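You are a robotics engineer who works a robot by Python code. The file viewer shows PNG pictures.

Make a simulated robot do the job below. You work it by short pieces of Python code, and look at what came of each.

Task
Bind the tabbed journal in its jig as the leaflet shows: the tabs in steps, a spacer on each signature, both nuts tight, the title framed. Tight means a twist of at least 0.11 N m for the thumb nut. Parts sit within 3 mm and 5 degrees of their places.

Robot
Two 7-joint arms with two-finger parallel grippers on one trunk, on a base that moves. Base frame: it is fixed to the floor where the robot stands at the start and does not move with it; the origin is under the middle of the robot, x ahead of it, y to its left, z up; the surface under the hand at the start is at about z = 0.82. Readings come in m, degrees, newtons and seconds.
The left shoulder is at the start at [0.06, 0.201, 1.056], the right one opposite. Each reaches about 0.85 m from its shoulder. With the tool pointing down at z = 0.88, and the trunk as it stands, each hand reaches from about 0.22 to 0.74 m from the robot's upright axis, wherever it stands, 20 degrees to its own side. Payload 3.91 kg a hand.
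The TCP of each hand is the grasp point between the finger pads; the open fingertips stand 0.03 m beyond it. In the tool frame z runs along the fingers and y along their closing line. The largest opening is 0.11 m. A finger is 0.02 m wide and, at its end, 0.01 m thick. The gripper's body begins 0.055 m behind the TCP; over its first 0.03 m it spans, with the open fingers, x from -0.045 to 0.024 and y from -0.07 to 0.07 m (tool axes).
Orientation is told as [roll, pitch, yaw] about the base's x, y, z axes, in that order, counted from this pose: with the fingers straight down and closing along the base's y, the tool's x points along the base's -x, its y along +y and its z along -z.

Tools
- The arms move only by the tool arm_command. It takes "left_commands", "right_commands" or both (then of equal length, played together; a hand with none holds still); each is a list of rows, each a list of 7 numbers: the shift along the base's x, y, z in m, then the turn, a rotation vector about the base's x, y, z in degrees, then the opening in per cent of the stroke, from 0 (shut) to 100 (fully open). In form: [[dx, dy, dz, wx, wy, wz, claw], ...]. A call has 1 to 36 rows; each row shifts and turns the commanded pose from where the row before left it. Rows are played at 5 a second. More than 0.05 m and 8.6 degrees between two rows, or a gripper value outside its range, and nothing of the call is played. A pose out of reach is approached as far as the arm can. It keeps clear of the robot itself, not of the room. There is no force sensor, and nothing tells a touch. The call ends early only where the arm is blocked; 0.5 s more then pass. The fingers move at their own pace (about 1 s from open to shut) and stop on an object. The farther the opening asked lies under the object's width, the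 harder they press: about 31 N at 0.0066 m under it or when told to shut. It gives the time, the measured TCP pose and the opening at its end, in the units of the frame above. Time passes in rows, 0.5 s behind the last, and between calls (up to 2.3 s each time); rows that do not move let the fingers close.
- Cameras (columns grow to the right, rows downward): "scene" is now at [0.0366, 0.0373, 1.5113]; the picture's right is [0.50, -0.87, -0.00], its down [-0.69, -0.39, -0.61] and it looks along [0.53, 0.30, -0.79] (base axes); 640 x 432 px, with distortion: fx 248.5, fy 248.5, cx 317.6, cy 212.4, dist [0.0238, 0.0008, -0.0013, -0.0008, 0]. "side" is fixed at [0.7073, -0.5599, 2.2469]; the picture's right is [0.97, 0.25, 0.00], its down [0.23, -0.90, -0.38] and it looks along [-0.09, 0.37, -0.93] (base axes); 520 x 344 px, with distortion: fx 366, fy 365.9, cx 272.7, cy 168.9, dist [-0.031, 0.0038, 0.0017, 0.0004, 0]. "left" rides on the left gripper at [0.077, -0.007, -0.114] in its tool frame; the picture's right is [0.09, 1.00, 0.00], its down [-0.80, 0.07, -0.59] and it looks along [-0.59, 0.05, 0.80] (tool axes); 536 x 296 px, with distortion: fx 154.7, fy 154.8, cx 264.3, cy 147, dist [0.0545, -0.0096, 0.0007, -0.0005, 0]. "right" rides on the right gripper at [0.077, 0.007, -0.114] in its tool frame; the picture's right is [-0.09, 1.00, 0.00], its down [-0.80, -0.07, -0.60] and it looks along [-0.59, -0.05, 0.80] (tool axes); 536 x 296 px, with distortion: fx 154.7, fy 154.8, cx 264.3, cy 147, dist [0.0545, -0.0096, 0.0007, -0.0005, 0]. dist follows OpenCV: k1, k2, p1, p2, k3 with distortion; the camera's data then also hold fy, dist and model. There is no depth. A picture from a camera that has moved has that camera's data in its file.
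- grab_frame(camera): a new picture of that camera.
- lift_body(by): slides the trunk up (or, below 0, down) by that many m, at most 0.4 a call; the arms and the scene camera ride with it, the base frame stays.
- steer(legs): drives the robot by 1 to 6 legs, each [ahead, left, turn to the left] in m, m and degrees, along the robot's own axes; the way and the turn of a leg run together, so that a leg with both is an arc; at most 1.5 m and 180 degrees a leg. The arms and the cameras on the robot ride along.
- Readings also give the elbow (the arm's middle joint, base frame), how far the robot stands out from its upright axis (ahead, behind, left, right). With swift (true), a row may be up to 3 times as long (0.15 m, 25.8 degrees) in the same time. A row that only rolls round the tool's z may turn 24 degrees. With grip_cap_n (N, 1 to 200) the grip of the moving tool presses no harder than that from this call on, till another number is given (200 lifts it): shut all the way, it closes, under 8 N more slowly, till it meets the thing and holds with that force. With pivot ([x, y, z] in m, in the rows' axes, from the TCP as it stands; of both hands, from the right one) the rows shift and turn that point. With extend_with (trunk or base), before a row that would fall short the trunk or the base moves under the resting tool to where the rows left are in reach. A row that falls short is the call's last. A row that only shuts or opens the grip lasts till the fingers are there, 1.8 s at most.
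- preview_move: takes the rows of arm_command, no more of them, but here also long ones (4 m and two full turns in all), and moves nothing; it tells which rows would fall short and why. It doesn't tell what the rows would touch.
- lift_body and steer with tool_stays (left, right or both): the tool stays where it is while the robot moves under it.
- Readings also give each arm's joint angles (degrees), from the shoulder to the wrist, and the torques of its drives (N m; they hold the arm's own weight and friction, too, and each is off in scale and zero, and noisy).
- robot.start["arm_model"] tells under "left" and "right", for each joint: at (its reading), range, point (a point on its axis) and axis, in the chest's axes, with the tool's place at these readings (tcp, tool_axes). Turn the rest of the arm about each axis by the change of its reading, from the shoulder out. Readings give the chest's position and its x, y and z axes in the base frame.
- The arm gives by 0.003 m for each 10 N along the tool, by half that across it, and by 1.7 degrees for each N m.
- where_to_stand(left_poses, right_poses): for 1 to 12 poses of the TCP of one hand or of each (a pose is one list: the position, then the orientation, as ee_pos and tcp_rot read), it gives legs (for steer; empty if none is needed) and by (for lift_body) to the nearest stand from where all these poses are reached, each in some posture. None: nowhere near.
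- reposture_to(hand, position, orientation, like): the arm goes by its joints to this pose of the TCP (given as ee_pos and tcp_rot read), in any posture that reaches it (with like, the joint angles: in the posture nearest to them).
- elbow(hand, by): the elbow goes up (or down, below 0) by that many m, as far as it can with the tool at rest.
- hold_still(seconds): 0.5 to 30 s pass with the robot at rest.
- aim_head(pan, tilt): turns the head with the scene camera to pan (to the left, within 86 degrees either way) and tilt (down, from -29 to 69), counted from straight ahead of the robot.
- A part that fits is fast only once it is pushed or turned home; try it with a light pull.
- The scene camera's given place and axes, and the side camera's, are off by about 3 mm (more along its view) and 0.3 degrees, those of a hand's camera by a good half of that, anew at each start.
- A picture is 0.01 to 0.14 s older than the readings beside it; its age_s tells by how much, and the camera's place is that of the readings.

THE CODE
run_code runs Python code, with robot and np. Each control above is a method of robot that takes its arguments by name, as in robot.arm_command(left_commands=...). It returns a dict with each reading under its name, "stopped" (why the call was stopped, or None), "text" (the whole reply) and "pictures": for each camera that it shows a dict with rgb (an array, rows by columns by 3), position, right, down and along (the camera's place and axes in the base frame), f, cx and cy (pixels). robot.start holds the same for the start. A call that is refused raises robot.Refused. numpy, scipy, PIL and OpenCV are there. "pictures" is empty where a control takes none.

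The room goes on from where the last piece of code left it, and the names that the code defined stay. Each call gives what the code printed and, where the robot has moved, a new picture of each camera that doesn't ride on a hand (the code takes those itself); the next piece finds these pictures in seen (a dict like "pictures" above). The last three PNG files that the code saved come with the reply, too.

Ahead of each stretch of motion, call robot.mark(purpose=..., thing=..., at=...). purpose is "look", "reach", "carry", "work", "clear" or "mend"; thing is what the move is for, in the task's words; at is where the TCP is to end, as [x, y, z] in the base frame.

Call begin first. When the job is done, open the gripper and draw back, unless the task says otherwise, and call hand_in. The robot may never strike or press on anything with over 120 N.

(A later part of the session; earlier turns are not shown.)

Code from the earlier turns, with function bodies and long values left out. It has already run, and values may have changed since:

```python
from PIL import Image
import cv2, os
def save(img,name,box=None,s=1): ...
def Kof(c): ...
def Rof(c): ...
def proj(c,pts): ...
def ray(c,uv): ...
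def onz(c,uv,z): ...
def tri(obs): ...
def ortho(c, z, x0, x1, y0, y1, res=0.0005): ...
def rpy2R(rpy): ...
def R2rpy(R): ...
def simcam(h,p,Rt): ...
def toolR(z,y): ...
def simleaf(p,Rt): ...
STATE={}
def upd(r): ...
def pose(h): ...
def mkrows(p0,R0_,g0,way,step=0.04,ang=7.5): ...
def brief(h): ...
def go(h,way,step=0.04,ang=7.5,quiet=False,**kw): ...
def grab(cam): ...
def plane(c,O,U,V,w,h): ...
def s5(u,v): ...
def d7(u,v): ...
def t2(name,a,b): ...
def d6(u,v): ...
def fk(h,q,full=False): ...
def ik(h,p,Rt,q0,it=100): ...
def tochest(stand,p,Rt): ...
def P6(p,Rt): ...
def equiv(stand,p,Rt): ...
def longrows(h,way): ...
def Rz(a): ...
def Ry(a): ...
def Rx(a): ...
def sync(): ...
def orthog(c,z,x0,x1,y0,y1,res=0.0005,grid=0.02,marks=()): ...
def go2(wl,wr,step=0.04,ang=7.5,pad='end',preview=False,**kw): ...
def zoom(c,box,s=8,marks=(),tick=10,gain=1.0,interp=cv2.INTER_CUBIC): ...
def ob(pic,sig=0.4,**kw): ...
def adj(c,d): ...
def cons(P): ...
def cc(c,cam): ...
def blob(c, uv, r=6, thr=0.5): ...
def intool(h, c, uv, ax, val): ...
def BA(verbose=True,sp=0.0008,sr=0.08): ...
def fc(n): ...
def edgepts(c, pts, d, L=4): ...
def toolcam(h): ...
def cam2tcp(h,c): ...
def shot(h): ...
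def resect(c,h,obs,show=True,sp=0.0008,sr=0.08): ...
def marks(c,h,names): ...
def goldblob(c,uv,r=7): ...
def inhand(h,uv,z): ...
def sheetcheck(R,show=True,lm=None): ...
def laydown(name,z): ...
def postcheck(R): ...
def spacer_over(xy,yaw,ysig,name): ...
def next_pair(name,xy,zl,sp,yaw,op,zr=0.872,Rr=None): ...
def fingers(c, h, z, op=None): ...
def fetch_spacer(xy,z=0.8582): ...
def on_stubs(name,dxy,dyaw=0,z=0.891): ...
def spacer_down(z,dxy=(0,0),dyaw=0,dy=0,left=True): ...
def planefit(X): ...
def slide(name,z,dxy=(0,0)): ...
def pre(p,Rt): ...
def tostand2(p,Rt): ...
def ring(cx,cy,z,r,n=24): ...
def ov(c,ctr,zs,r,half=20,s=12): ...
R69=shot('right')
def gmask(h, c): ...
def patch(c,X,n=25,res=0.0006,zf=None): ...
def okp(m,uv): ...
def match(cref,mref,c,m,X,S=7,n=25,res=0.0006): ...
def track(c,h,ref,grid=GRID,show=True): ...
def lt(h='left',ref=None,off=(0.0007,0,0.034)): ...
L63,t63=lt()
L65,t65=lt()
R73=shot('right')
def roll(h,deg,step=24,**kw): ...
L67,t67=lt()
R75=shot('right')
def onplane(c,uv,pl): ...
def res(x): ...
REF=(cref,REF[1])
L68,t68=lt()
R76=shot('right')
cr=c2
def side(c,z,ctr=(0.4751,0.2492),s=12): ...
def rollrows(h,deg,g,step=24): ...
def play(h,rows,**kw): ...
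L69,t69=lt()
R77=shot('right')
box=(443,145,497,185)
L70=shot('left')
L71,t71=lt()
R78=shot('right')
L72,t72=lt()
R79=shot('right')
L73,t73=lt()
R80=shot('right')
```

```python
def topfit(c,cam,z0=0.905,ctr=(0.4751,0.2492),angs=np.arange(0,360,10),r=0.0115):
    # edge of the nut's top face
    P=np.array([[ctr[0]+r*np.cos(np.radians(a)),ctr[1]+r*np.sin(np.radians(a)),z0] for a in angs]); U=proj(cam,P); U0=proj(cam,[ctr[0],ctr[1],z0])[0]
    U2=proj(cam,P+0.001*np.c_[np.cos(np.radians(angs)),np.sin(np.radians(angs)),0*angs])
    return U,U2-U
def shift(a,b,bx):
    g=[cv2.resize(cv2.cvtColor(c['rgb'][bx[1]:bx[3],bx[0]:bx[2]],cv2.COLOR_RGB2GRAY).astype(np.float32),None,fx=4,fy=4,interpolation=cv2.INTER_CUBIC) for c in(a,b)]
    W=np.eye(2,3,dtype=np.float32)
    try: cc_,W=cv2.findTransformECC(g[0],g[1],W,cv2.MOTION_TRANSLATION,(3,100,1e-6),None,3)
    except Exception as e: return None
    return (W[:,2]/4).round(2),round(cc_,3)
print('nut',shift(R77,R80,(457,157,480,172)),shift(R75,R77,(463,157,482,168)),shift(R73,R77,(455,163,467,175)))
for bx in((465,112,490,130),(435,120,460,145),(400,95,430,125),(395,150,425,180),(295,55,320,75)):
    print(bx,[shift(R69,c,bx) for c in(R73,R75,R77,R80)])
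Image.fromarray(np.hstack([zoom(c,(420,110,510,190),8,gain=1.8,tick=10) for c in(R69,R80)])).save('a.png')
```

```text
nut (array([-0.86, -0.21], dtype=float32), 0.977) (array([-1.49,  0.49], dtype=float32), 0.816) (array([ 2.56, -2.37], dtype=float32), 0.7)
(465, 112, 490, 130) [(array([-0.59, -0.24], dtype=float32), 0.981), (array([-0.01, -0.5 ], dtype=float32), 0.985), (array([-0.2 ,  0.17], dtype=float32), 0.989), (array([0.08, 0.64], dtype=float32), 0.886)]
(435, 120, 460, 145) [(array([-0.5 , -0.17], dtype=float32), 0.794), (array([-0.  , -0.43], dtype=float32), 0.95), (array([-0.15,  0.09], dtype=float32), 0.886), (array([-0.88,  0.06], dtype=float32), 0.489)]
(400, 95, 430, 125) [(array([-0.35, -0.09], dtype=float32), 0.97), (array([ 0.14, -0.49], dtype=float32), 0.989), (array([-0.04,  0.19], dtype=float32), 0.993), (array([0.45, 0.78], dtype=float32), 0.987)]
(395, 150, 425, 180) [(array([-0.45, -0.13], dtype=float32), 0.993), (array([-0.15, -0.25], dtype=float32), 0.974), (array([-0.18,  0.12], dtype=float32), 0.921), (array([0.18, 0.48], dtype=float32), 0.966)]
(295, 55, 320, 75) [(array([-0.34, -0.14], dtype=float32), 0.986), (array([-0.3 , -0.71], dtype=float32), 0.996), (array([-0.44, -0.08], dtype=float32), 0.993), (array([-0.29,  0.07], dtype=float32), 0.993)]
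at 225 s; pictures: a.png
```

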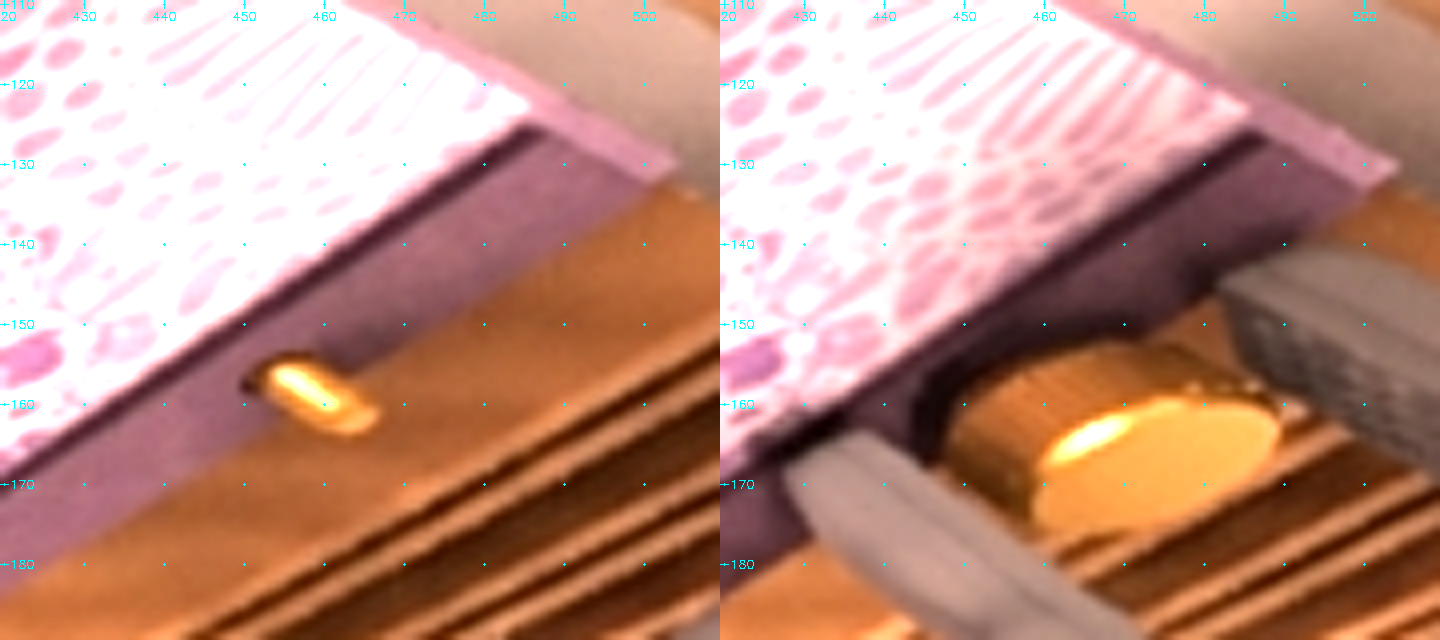

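```python
def tq7(h): return STATE[h+'_joint torques'][6]
play('left',[[0.0003,0.0005,0,0,0,0,0],[0,0,-0.0004,0,0,0,0]]+rollrows('left',-144,0))
if tq7('left')>-0.18:
    play('left',rollrows('left',-144,0))
L74,t74=lt(); R81=shot('right')
Image.fromarray(np.hstack([zoom(c,box,14,gain=1.6,tick=5) for c in(R80,R81)])).save('a.png')
```

```text
left [0.4735 0.252  0.9193] rot [-0.1, -0.2, -76.0] op 0.0234 q [-56.2, 42.9, -24.6, 109.0, 0.7, 42.7, -40.4] tq [-2.19, -8.9, -1.12, -3.42, -0.13, -0.06, -0.07] err mm [-0.4  1.3 -1.5] deg [-0.22  0.05 -0.3 ] t 227.8
left [0.4741 0.2521 0.9203] rot [-0.2, -0.1, 140.3] op 0.0234 q [-28.0, 40.9, 12.1, 108.9, -32.5, 48.8, -155.9] tq [-3.25, -10.6, 3.48, -4.07, 0.16, -0.21, -0.01] err mm [ 0.2  1.4 -0.5] deg [ 0.22 -0.05 -0.  ] t 229.8
track 41 rms 0.04 [0.4749 0.2493 0.9203] [ -0.26  -0.01 140.24]
  part at [0.4756 0.249  0.8863] cmd [0.4739 0.2507 0.9208]
at 230 s; pictures: scene, side, a.png
```

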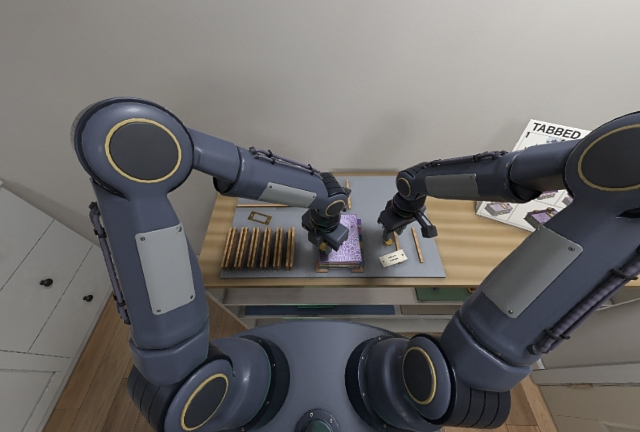

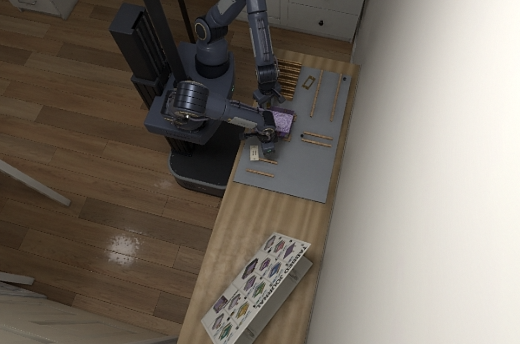

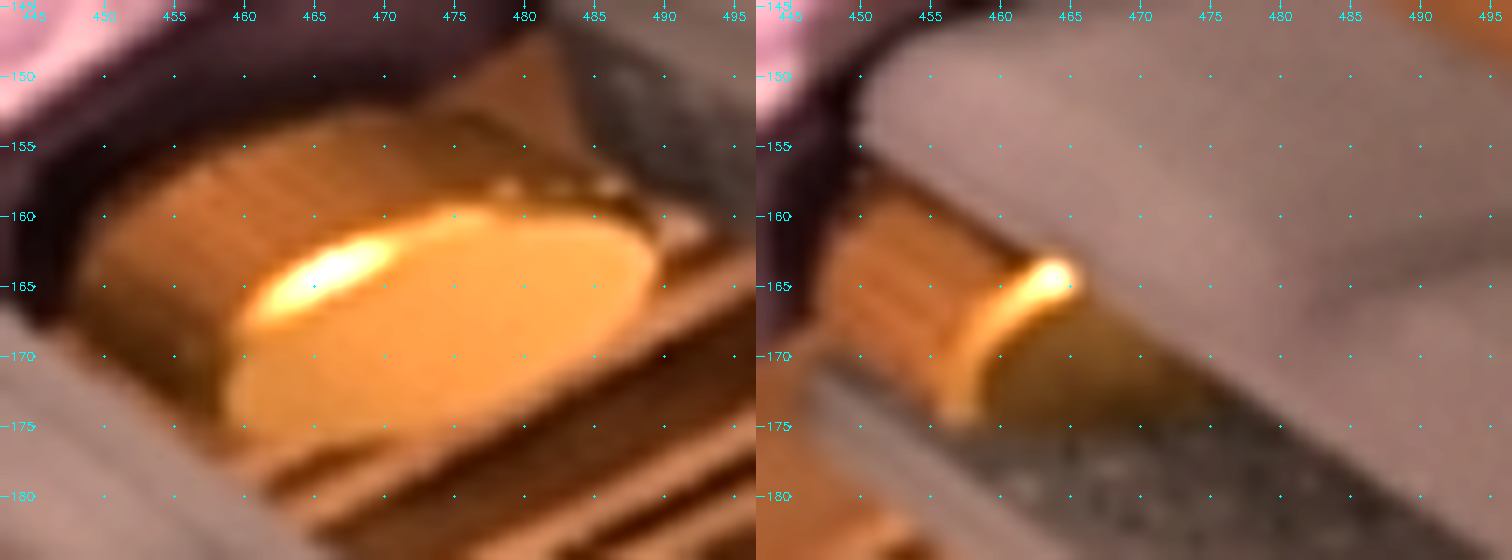

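```python
play('left',[[0,0,0,0,0,0,29]]+rollrows('left',336,29))
L75,t75=lt(); R82=shot('right')
print('nut',shift(R80,R82,(457,157,480,172)),'cover',[shift(R80,R82,bx) for bx in((465,112,490,130),(400,95,430,125),(395,150,425,180))])
play('left',[[0,0,0,0,0,0,0],[0,0,-0.0004,0,0,0,0]]+rollrows('left',-168,0))
if tq7('left')>-0.18:
    play('left',rollrows('left',-168,0))
L76,t76=lt(); R83=shot('right')
Image.fromarray(np.vstack([np.hstack([zoom(c,box,14,gain=1.6,tick=5) for c in(R80,R82)]),np.hstack([zoom(c,box,14,gain=1.6,tick=5) for c in(R81,R83)])])).save('a.png')
```

```text
left [0.4738 0.2517 0.9202] rot [0.2, -0.3, 116.1] op 0.0322 q [-83.4, 67.0, -67.7, 108.7, 50.4, 59.2, 110.7] tq [-2.04, -10.56, -5.77, -2.9, 0.1, -0.14, -0.1] err mm [-0.1  1.  -0.6] deg [ 0.18  0.31 -0.2 ] t 234.3
track 42 rms 0.05 [0.4754 0.2489 0.9207] [  0.21  -0.22 116.05]
  part at [0.4755 0.2483 0.8867] cmd [0.4739 0.2507 0.9208]
nut (array([-1.66, -0.23], dtype=float32), 0.94) cover [(array([0.2 , 0.07], dtype=float32), 0.881), (array([-0.1 , -0.14], dtype=float32), 0.978), (array([ 0.03, -0.05], dtype=float32), 0.97)]
left [0.4749 0.2513 0.9185] rot [-0.1, -0.1, -51.9] op 0.0236 q [-59.8, 44.3, -29.6, 109.0, 6.1, 42.9, -21.2] tq [-2.36, -9.13, -0.85, -4.35, -0.15, -0.02, -0.07] err mm [ 1.   0.6 -1.9] deg [-0.14  0.02 -0.2 ] t 237.4
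left [0.4749 0.2516 0.9188] rot [0.0, 0.0, 140.0] op 0.0231 q [-27.6, 40.8, 12.4, 109.0, -32.4, 48.7, -156.3] tq [-2.62, -10.62, 2.99, -3.59, -0.01, 0.07, -0.11] err mm [ 1.   0.9 -1.6] deg [ 0.   0.  -0.3] t 239.2
track 41 rms 0.05 [0.4753 0.2497 0.92  ] [ -0.02   0.1  140.01]
  part at [0.4759 0.2492 0.886 ] cmd [0.4739 0.2507 0.9204]
at 239 s; pictures: scene, side, a.png
```

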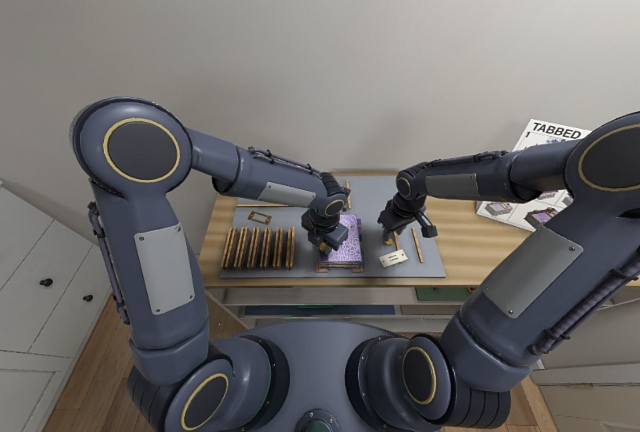

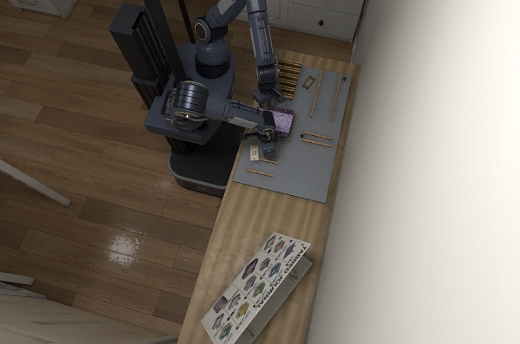

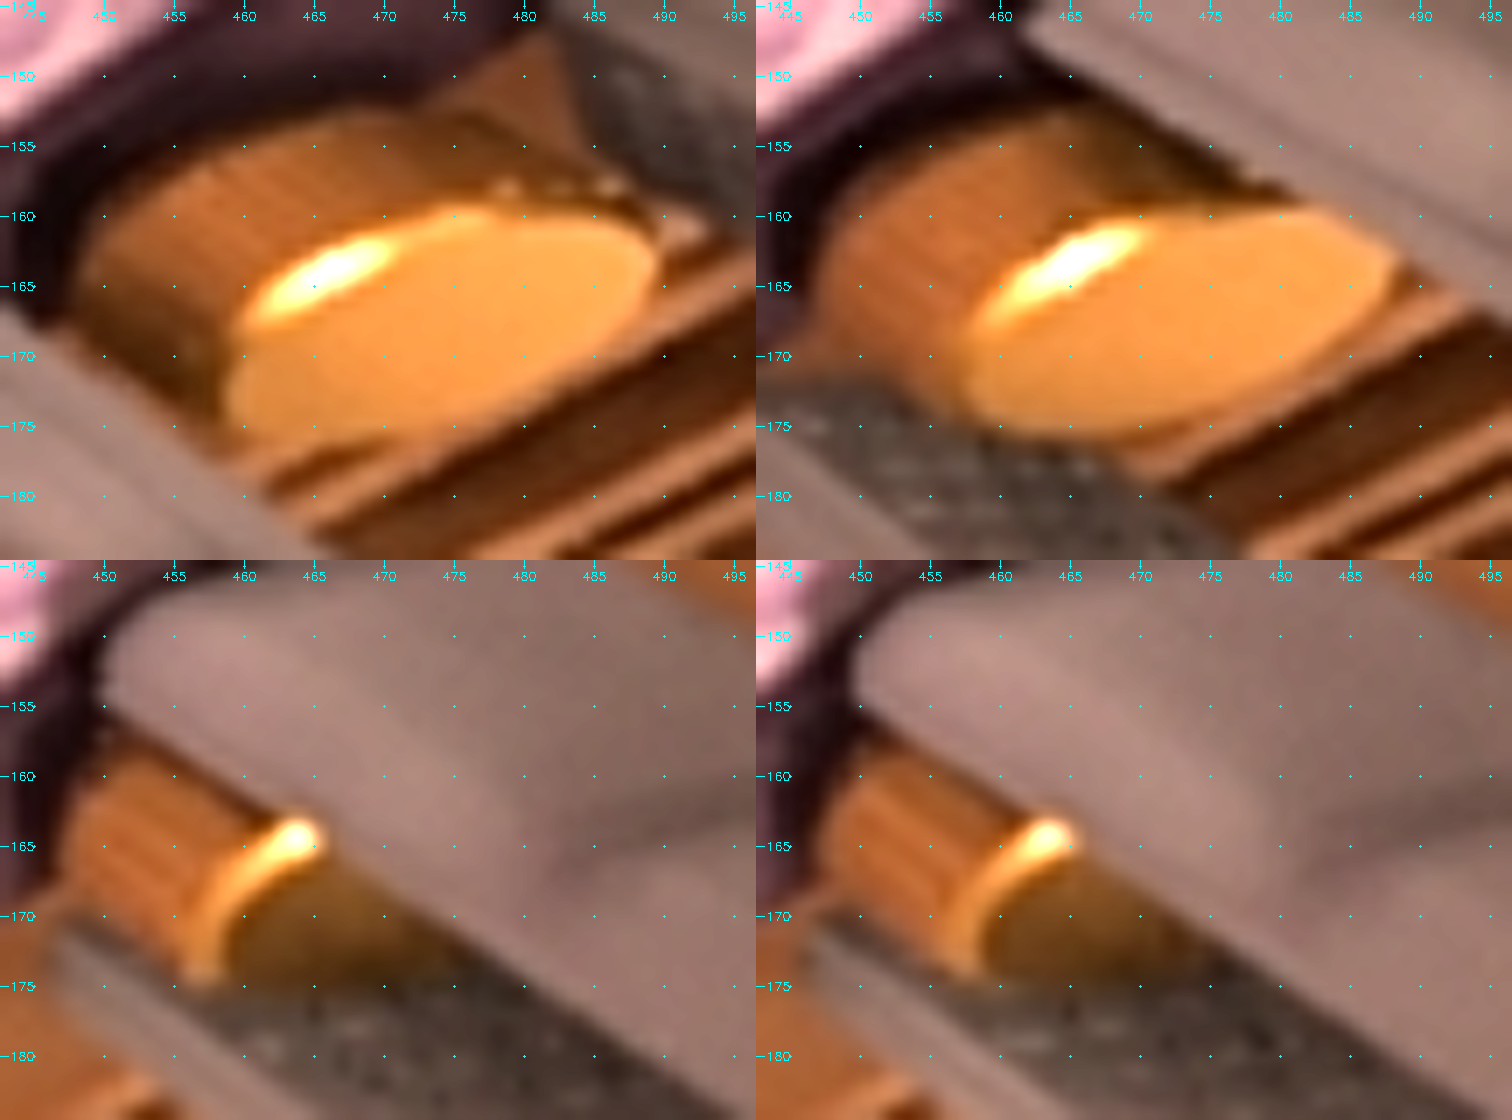

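```python
play('left',[[0,0,0,0,0,-2,0]]*2)
L77,t77=lt(); R84=shot('right')
def hp(c,bx,s=24):
    a=c['rgb'][bx[1]:bx[3],bx[0]:bx[2]].astype(np.float32).mean(2); a=cv2.resize(a,None,fx=s,fy=s,interpolation=cv2.INTER_LANCZOS4)
    b=cv2.GaussianBlur(a,(0,0),1.5*s); return np.clip(128+(a/b-1)*700,0,255).astype(np.uint8)
Image.fromarray(np.vstack([np.hstack([hp(c,(443,152,468,177)) for c in(R83,R84)]),np.hstack([hp(c,(252,108,277,133)) for c in(L76,L77)])])).save('a.png')
def gam(c,bx,s=14,g=0.5):
    a=zoom(c,bx,s,tick=5); return (255*(a/255.)**g).astype(np.uint8)
Image.fromarray(np.vstack([np.hstack([gam(c,(436,142,486,180)) for c in(R77,R80)]),np.hstack([gam(c,(436,142,486,180)) for c in(R82,R69)])])).save('b.png')
```

```text
left [0.475  0.2516 0.9188] rot [0.0, -0.3, 136.3] op 0.0232 q [-26.9, 41.0, 13.3, 108.8, -33.1, 49.3, -159.6] tq [-2.58, -10.57, 2.99, -3.62, -0.07, 0.28, -0.1] err mm [ 1.1  0.9 -1.6] deg [ 0.21  0.22 -0.  ] t 240.0
track 41 rms 0.06 [0.4754 0.2496 0.9202] [ -0.02  -0.13 136.27]
  part at [0.4759 0.2491 0.8862] cmd [0.4739 0.2507 0.9204]
at 240 s; pictures: scene, side, a.png, b.png
```

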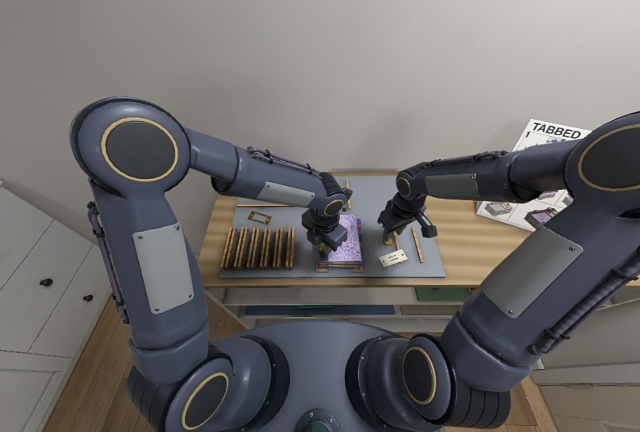

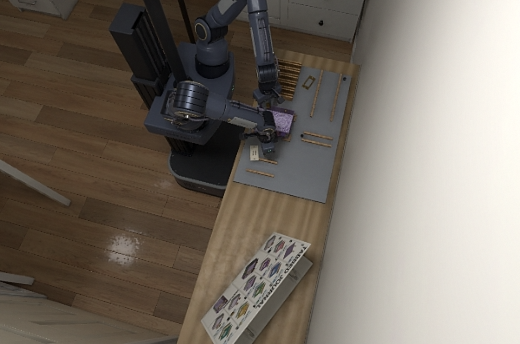

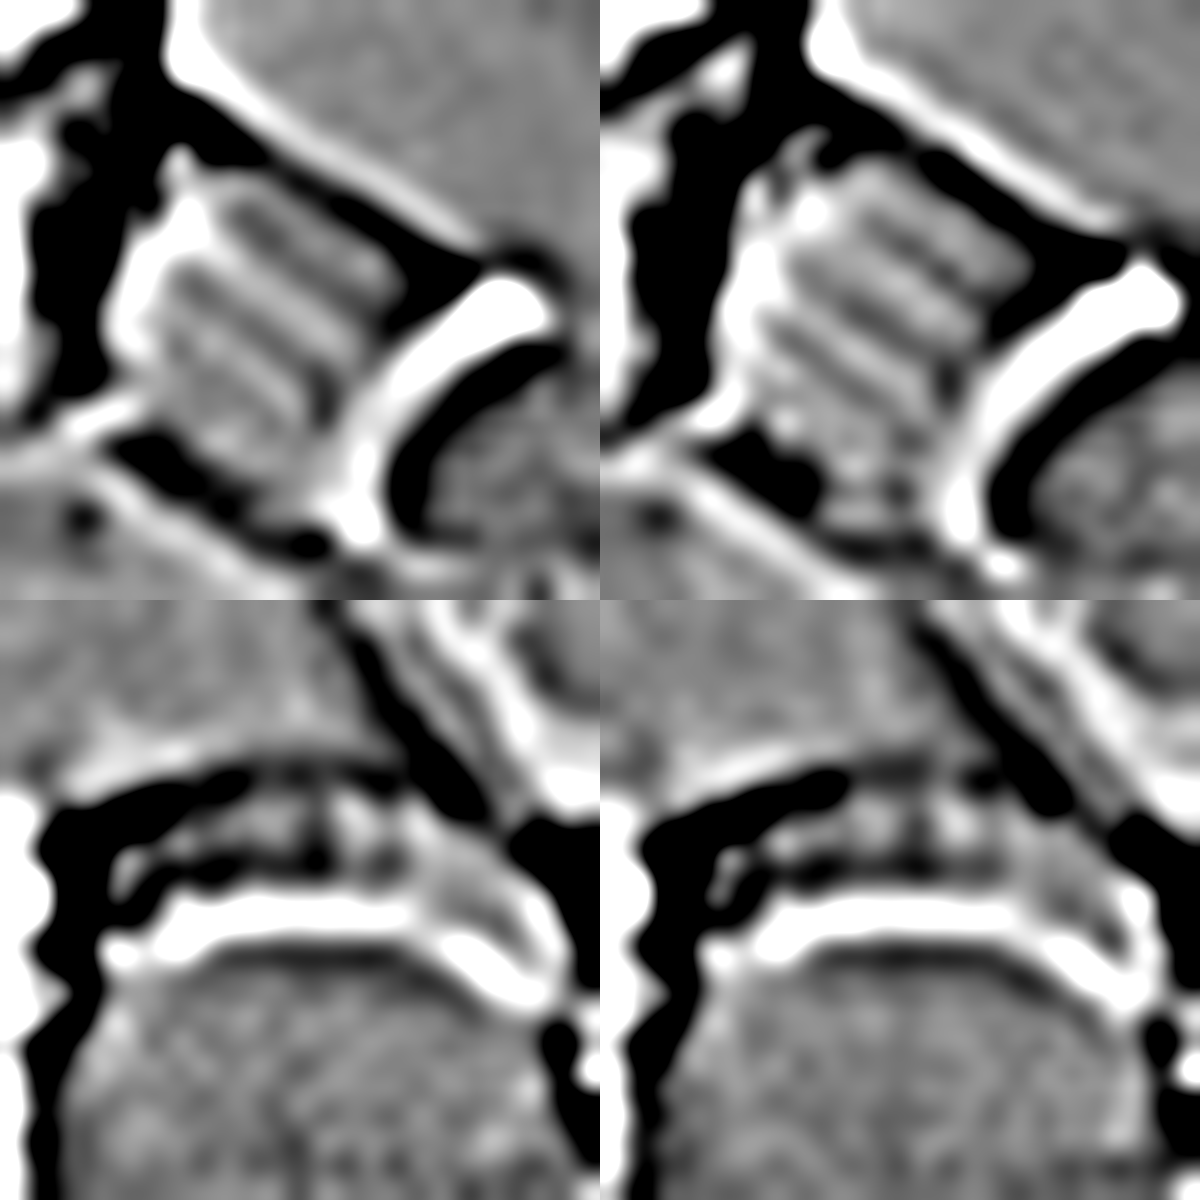

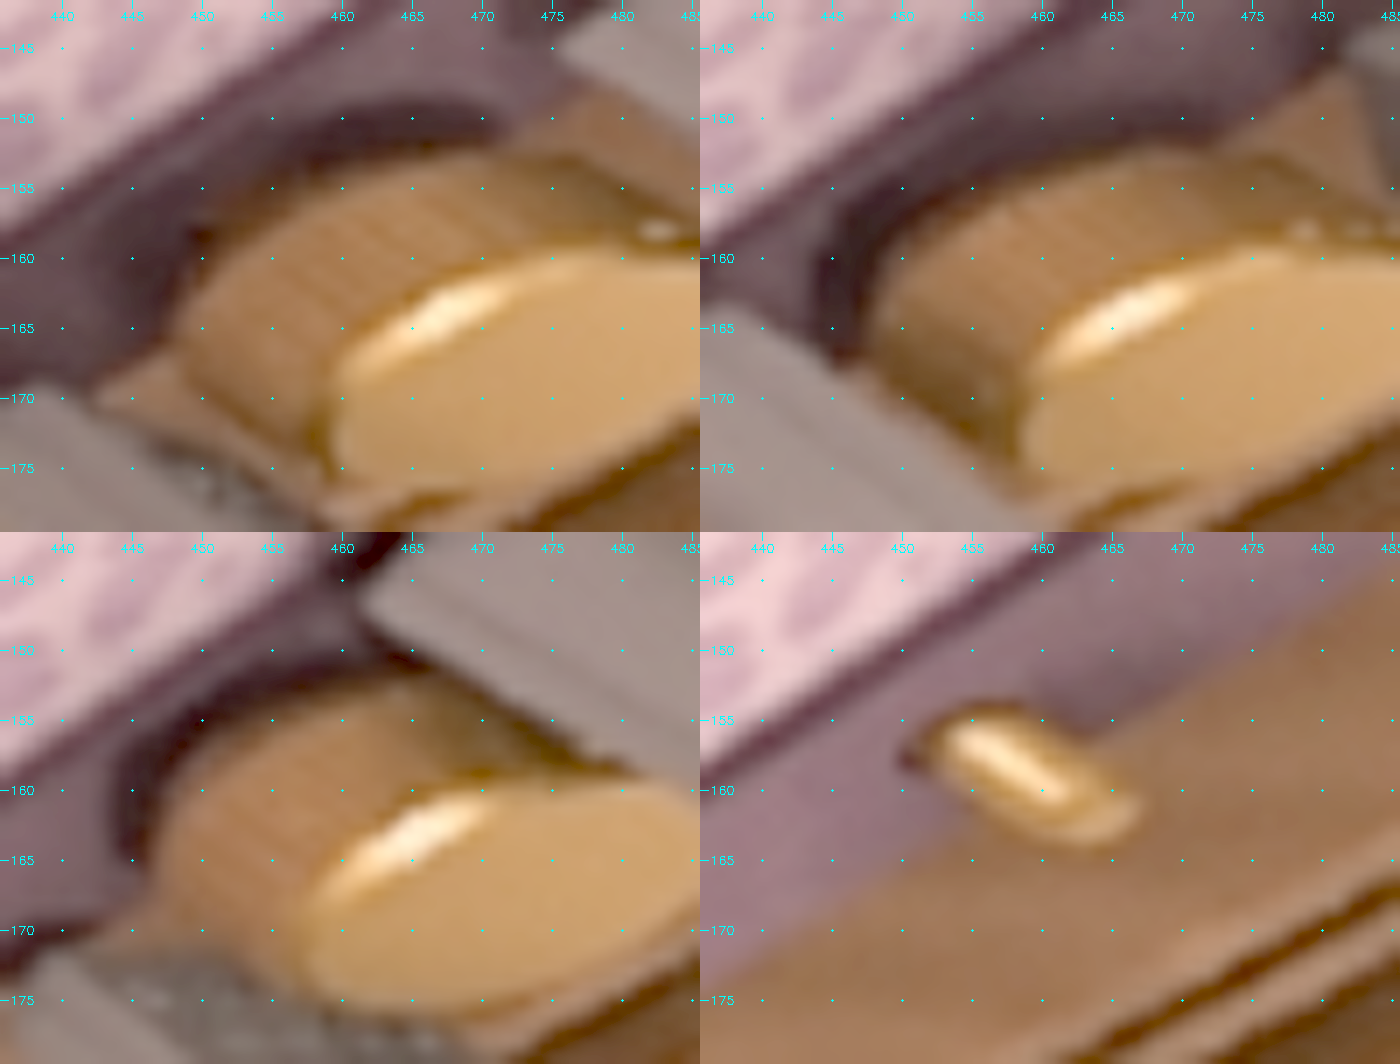

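```python
def nutv(c):
    e=edgepts(c,[(u,139.5-0.045*(u-264)**2) for u in np.arange(260,268.1,1)],(0,1),L=3.5)
    return np.mean(e[:,1]+0.045*(e[:,0]-264)**2)
t65n=track(L65,'left',REF,show=False); t67n=track(L67,'left',REF,show=False); t63n=track(L63,'left',REF,show=False)
for nm,c,t in(('L63 free',L63,t63n),('L65 seat',L65,t65n),('L67 -96',L67,t67n),('L68 -312',L68,t68),('L69 open',L69,t69),('L72 end2',L72,t72),('L73 open',L73,t73),('L74 end3',L74,t74),('L75 open',L75,t75),('L76 end4',L76,t76),('L77',L77,t77)):
    v=nutv(c); p,Rt=cam2tcp('left',t); d=ray(t,(264,v))[0]
    ax=np.array([0.4751,0.2492]); hx=-Rt[:2,0]/np.linalg.norm(Rt[:2,0]); s_=((ax-t['position'][:2])@hx+0.0115)/(d[:2]@hx)
    print(nm,'yaw',R2rpy(Rt)[2].round(0),'v',v.round(2),'tcp',p.round(4),'nut top if on axis',(t['position'][2]+s_*d[2]).round(4),'nut top if fixed in hand',round(p[2]-0.0195+(v-138.4)/490,4))
print(shift(R81,R83,(452,163,466,176)),[shift(R81,R83,bx) for bx in((400,95,430,125),(395,150,425,180),(295,55,320,75))])
Image.fromarray(np.hstack([zoom(c,(450,160,476,182),22,gain=1.6,tick=5) for c in(R81,R82,R83)])).save('a.png')
```

```text
L63 free yaw 140.0 v 138.81 tcp [0.4749 0.2492 0.9274] nut top if on axis 0.9079 nut top if fixed in hand 0.9088
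L65 seat yaw 140.0 v 138.94 tcp [0.4746 0.2496 0.925 ] nut top if on axis 0.9063 nut top if fixed in hand 0.9066
L67 -96 yaw 46.0 v 138.23 tcp [0.4753 0.2497 0.9244] nut top if on axis 0.9043 nut top if fixed in hand 0.9046
L68 -312 yaw -170.0 v 138.72 tcp [0.4746 0.2491 0.9241] nut top if on axis 0.9048 nut top if fixed in hand 0.9053
L69 open yaw 92.0 v 139.45 tcp [0.4746 0.2495 0.9225] nut top if on axis 0.9041 nut top if fixed in hand 0.9051
L72 end2 yaw 164.0 v 140.17 tcp [0.4746 0.2495 0.9207] nut top if on axis 0.9039 nut top if fixed in hand 0.9048
L73 open yaw 68.0 v 141.13 tcp [0.4741 0.248  0.9213] nut top if on axis 0.9034 nut top if fixed in hand 0.9074
L74 end3 yaw 140.0 v 140.88 tcp [0.4749 0.2493 0.9203] nut top if on axis 0.9044 nut top if fixed in hand 0.9059
L75 open yaw 116.0 v 139.81 tcp [0.4754 0.2489 0.9207] nut top if on axis 0.9021 nut top if fixed in hand 0.9041
L76 end4 yaw 140.0 v 141.08 tcp [0.4753 0.2497 0.92  ] nut top if on axis 0.9042 nut top if fixed in hand 0.9059
L77 yaw 136.0 v 140.82 tcp [0.4754 0.2496 0.9202] nut top if on axis 0.9039 nut top if fixed in hand 0.9056
(array([-0.09, -0.14], dtype=float32), 0.976) [(array([-0.03,  0.02], dtype=float32), 0.995), (array([0.32, 0.  ], dtype=float32), 0.995), (array([ 0.09, -0.15], dtype=float32), 0.998)]
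at 240 s; pictures: a.png
```

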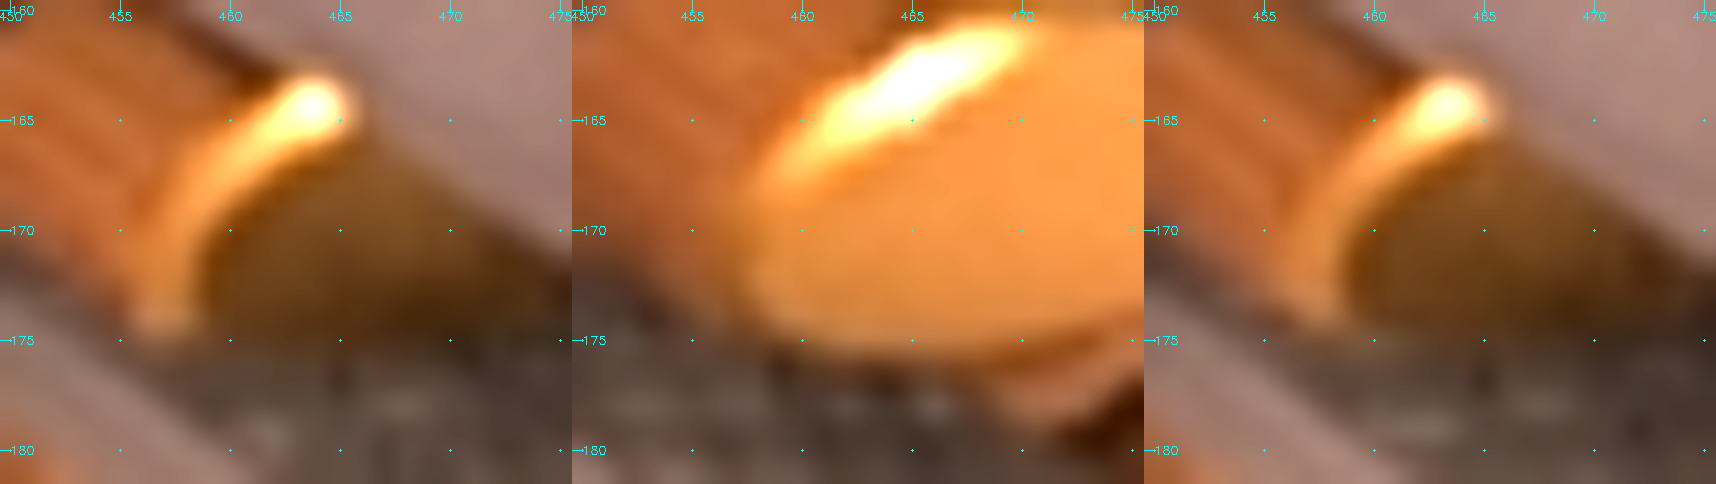

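```python
play('left',[[0,0,0.0025,0,0,0,0]])
L78,t78=lt(); R85=shot('right')
print(nutv(L78),shift(R84,R85,(452,163,466,176)),[shift(R84,R85,bx) for bx in((400,95,430,125),(395,150,425,180),(295,55,320,75))])
Image.fromarray(np.hstack([gam(c,(436,142,486,180)) for c in(R84,R85)])).save('b.png')
```

```text
left [0.475  0.2516 0.9189] rot [-0.1, -0.4, 136.3] op 0.0231 q [-26.9, 41.0, 13.3, 108.8, -33.0, 49.4, -159.6] tq [-2.89, -12.61, 3.73, -4.25, 0.0, 0.61, -0.09] err mm [ 1.1  0.9 -4. ] deg [ 0.35  0.22 -0.  ] t 240.3
track 41 rms 0.05 [0.4754 0.2496 0.9199] [ -0.05  -0.23 136.05]
  part at [0.4758 0.2492 0.8859] cmd [0.4739 0.2507 0.9229]
140.77041643326982 (array([ 0.12, -0.06], dtype=float32), 0.976) [(array([ 0.09, -0.  ], dtype=float32), 0.982), (array([0.07, 0.03], dtype=float32), 0.996), (array([ 0.03, -0.05], dtype=float32), 0.997)]
at 240 s; pictures: scene, side, b.png
```

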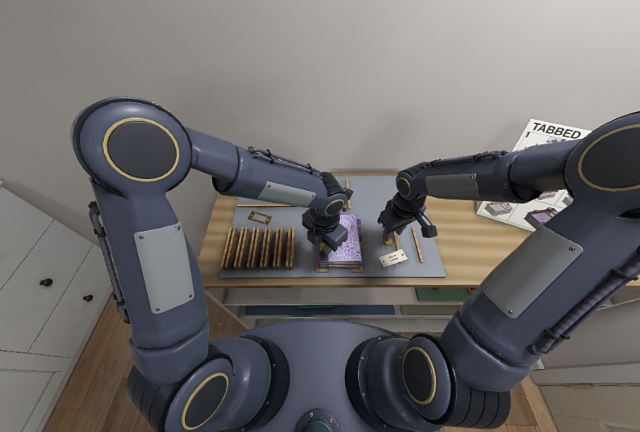

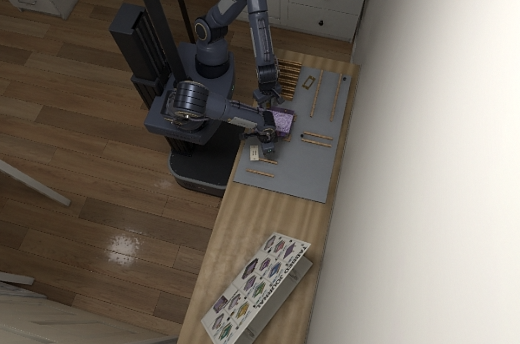

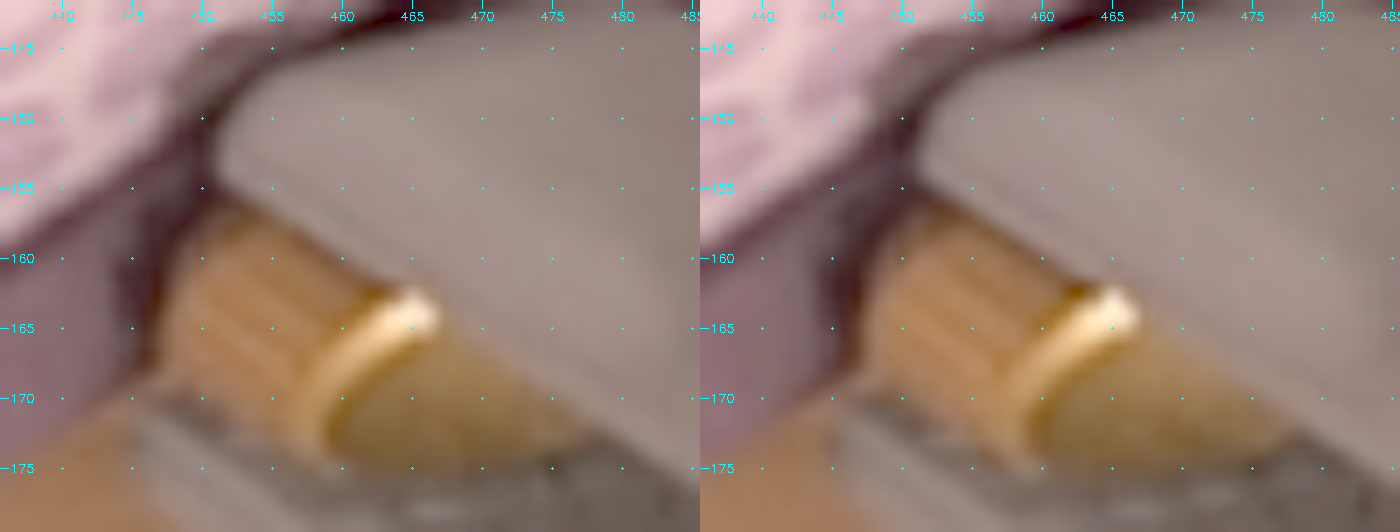

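```python
play('left',[[0,0,-0.0025,0,0,0,0],[0,0,0,0,0,0,29]]+rollrows('left',192,29))
L79,t79=lt(); R86=shot('right')
play('left',[[0,0,0,0,0,0,0]],grip_cap_n=18)
L80,t80=lt(); R87=shot('right')
play('left',[[0,0,0,0,0,-3,0]]*6)
L81,t81=lt(); R88=shot('right')
Image.fromarray(np.vstack([np.hstack([hp(c,(443,152,468,177),20) for c in(R86,R87,R88)]),np.hstack([hp(c,(252,108,277,133),20) for c in(L79,L80,L81)])])).save('a.png')
Image.fromarray(np.hstack([gam(c,(440,145,490,183),11) for c in(R86,R87,R88)])).save('b.png')
```

```text
left [0.4749 0.2515 0.9199] rot [0.1, -0.2, -31.7] op 0.0322 q [-63.8, 45.8, -34.7, 109.2, 11.3, 43.0, -5.2] tq [-2.34, -8.72, -1.6, -3.61, -0.06, -0.06, -0.03] err mm [ 1.   0.8 -0.5] deg [-0.02 -0.22  0.  ] t 243.2
track 5 rms 0.05 [0.4741 0.2492 0.9214] [  0.06  -0.2  -31.76]
  part at [0.4737 0.2495 0.8873] cmd [0.4739 0.2507 0.9204]
left [0.4733 0.251  0.9197] rot [0.2, -0.1, -31.6] op 0.0232 q [-63.8, 45.8, -34.7, 109.3, 11.3, 43.0, -5.1] tq [-2.23, -9.7, -1.7, -3.85, -0.12, 0.11, -0.09] err mm [-0.6  0.3 -0.7] deg [ 0.12 -0.19  0.1 ] t 244.1
track 8 rms 0.04 [0.4744 0.2498 0.9209] [  0.17  -0.12 -31.75]
  part at [0.4739 0.2503 0.8869] cmd [0.4739 0.2507 0.9204]
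left [0.4733 0.2511 0.9197] rot [0.2, -0.2, -49.7] op 0.0232 q [-60.8, 44.5, -30.7, 109.4, 6.9, 42.4, -19.5] tq [-2.3, -9.86, -1.08, -3.75, -0.17, 0.09, -0.1] err mm [-0.6  0.4 -0.7] deg [-0.02 -0.28  0.  ] t 245.6
few 1
  part at [0.4731 0.2512 0.8862] cmd [0.4739 0.2507 0.9204]
at 246 s; pictures: scene, side, a.png, b.png
```

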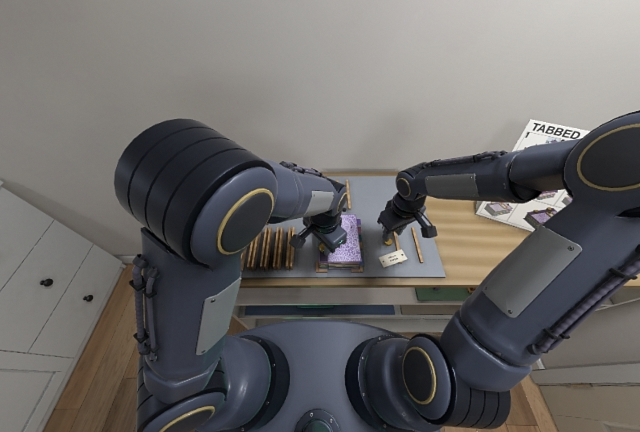

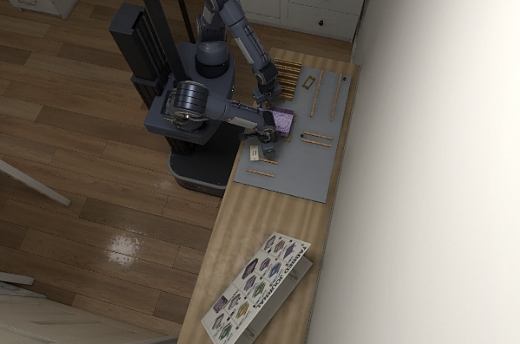

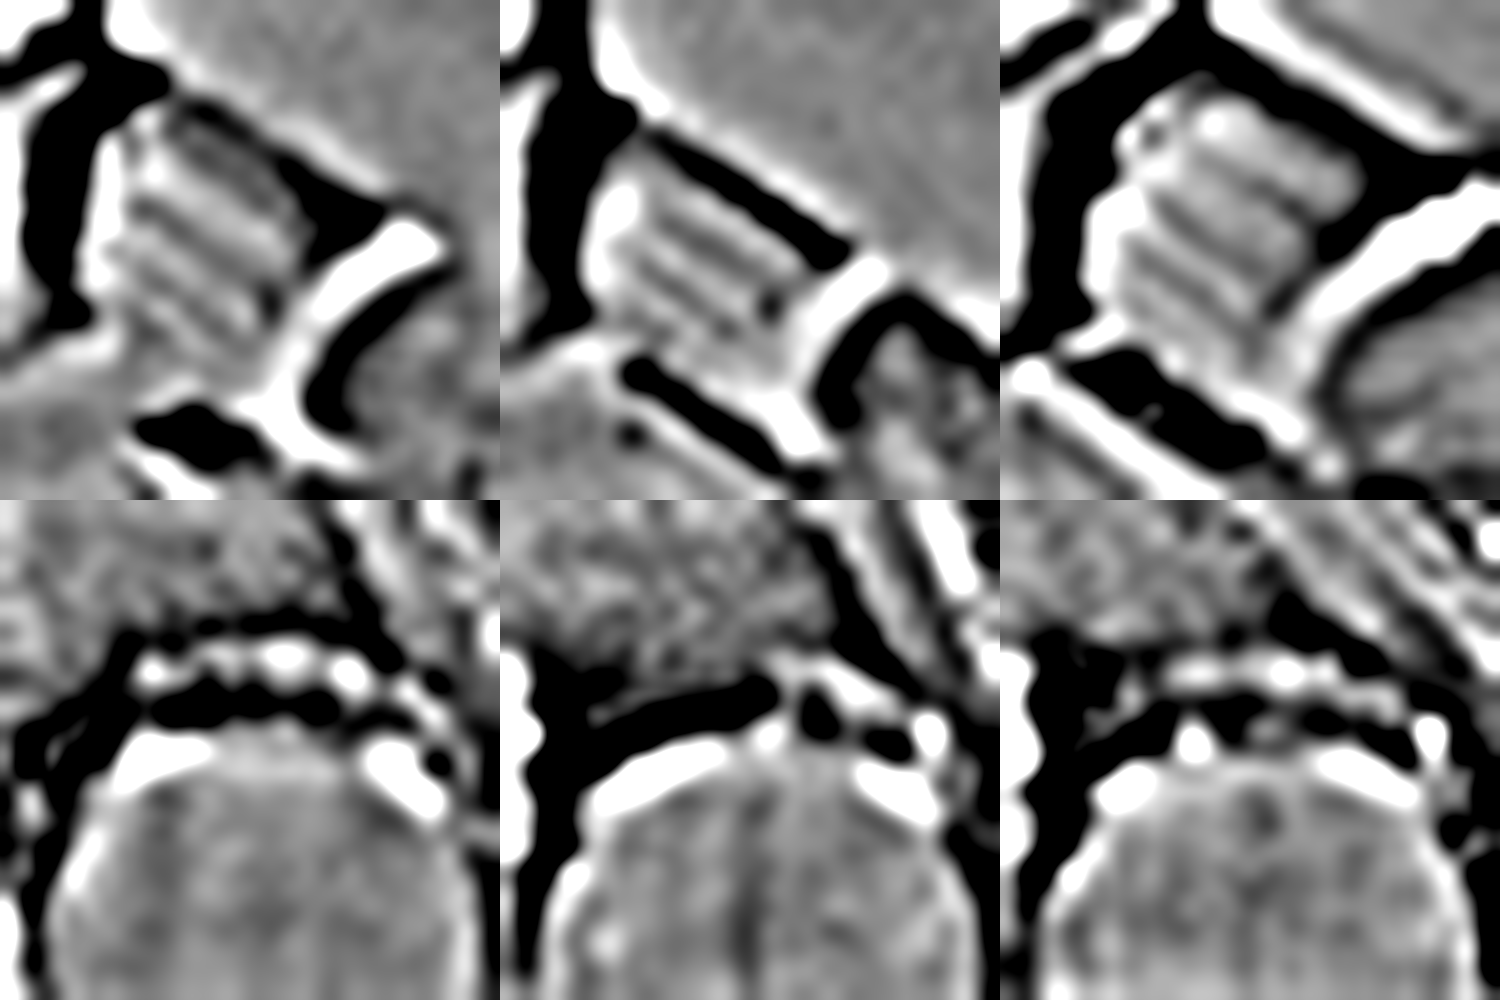

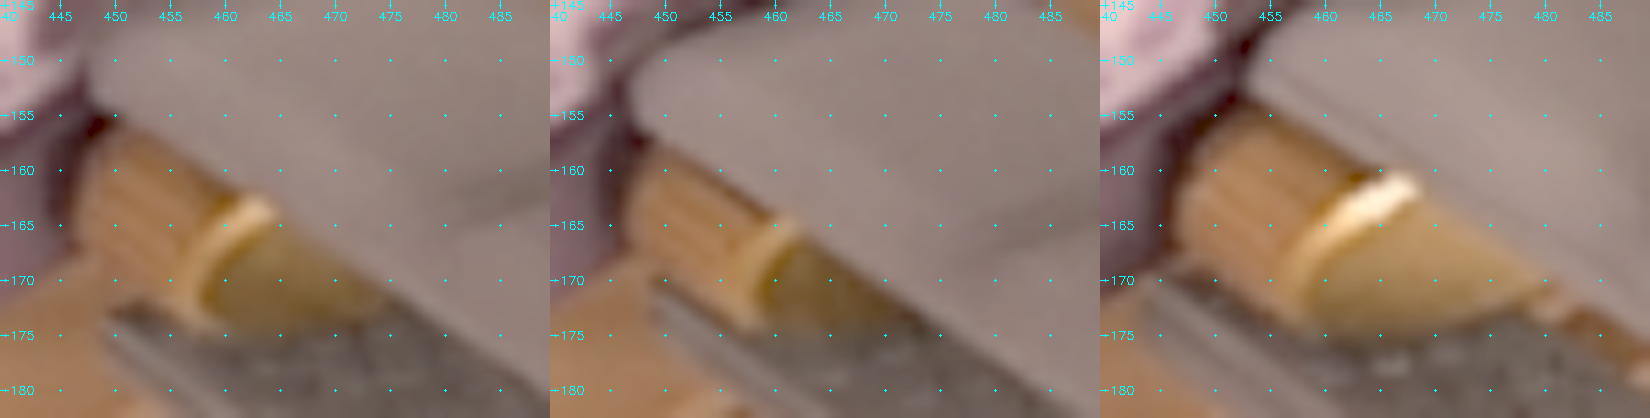

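```python
def unwrap(c,cam,ztop=0.9035,ctr=(0.4751,0.2492),a0=-170,a1=-20):
    A=np.arange(a0,a1,0.25); Z=np.linspace(ztop-0.008,ztop-0.0025,24)
    P=np.array([[ctr[0]+0.012*np.cos(np.radians(a)),ctr[1]+0.012*np.sin(np.radians(a)),z] for z in Z for a in A]); uv=proj(cam,P).astype(np.float32)
    im=c['rgb'].astype(np.float32).mean(2); return A,cv2.remap(im,uv[:,0].reshape(len(Z),-1),uv[:,1].reshape(len(Z),-1),cv2.INTER_LANCZOS4)
rowsim=[]
from scipy.ndimage import gaussian_filter1d as gf
names=['R77','R80','R81','R82','R83','R84','R85','R86','R87','R88']
for nm in names:
    A,u=unwrap(globals()[nm],cr); pr=u.mean(0); h=pr/gf(pr,20)-1
    im=np.clip(128+h*1500,0,255).astype(np.uint8)[None].repeat(50,0); im=cv2.resize(im,None,fx=2,fy=1); im=cv2.cvtColor(im,cv2.COLOR_GRAY2RGB); cv2.putText(im,nm,(2,20),0,0.6,(255,0,0),2); rowsim.append(im)
im=np.vstack(rowsim)
for a in range(-170,-20,10): cv2.putText(im,str(a),(int((a+170)*8),495),0,0.45,(0,255,255),1); cv2.line(im,(int((a+170)*8),470),(int((a+170)*8),500),(0,255,255),1)
Image.fromarray(im).save('a.png')
Image.fromarray(np.hstack([zoom(c,(443,152,480,182),14,gain=1.6,tick=5) for c in(R82,R86,R88)])).save('b.png')
print([shift(R82,R86,bx) for bx in((400,95,430,125),(395,150,425,180),(295,55,320,75))])
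```

```text
[(array([0.58, 0.06], dtype=float32), 0.974), (array([ 0.54, -0.01], dtype=float32), 0.972), (array([0.03, 0.13], dtype=float32), 0.999)]
at 246 s; pictures: a.png, b.png
```

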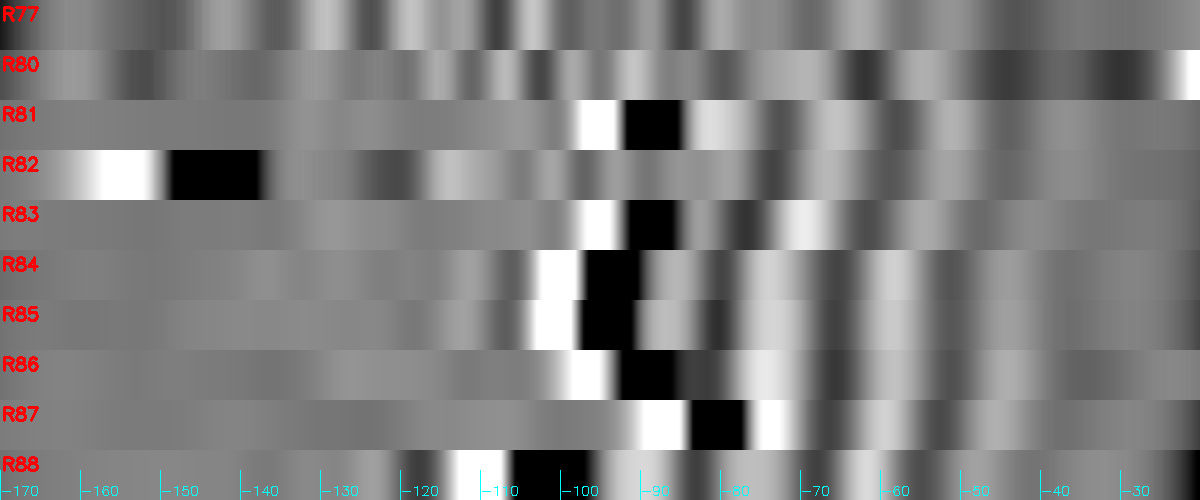

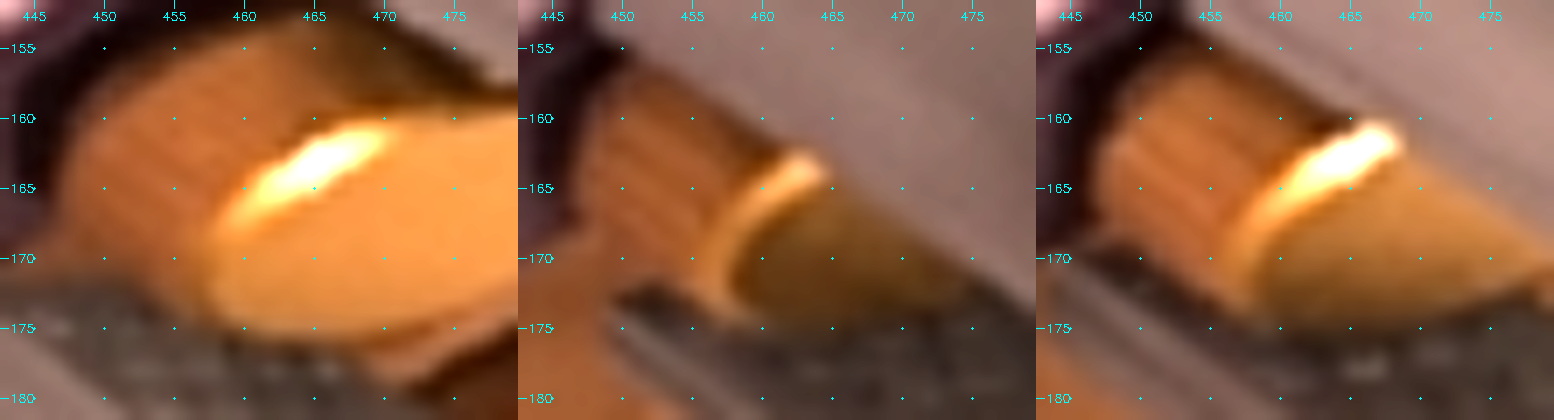

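```python
play('left',[[0,0,0.002,0,0,0,0]]+rollrows('left',-66,0,step=11))
L82,t82=lt(); R89=shot('right')
print(nutv(L81),nutv(L82))
Image.fromarray(np.hstack([zoom(c,(247,110,282,145),12,gain=1.6,tick=5) for c in(L80,L81,L82)])).save('a.png')
Image.fromarray(np.hstack([zoom(c,box,14,gain=1.6,tick=5) for c in(R88,R89)])).save('b.png')
```

```text
left [0.4745 0.2509 0.9205] rot [0.2, -0.2, -115.8] op 0.0232 q [-47.7, 40.7, -13.5, 109.2, -10.5, 43.1, -70.9] tq [-2.59, -10.12, 1.48, -3.29, 0.05, 0.42, -0.06] err mm [ 0.6  0.2 -1.9] deg [-0.27 -0.09 -0.1 ] t 247.4
track 7 rms 0.14 [0.4756 0.2508 0.9211] [   0.23   -0.15 -115.83]
  part at [0.476  0.2512 0.8871] cmd [0.4739 0.2507 0.9224]
141.20647205527536 140.1908873248713
at 247 s; pictures: scene, side, a.png, b.png
```

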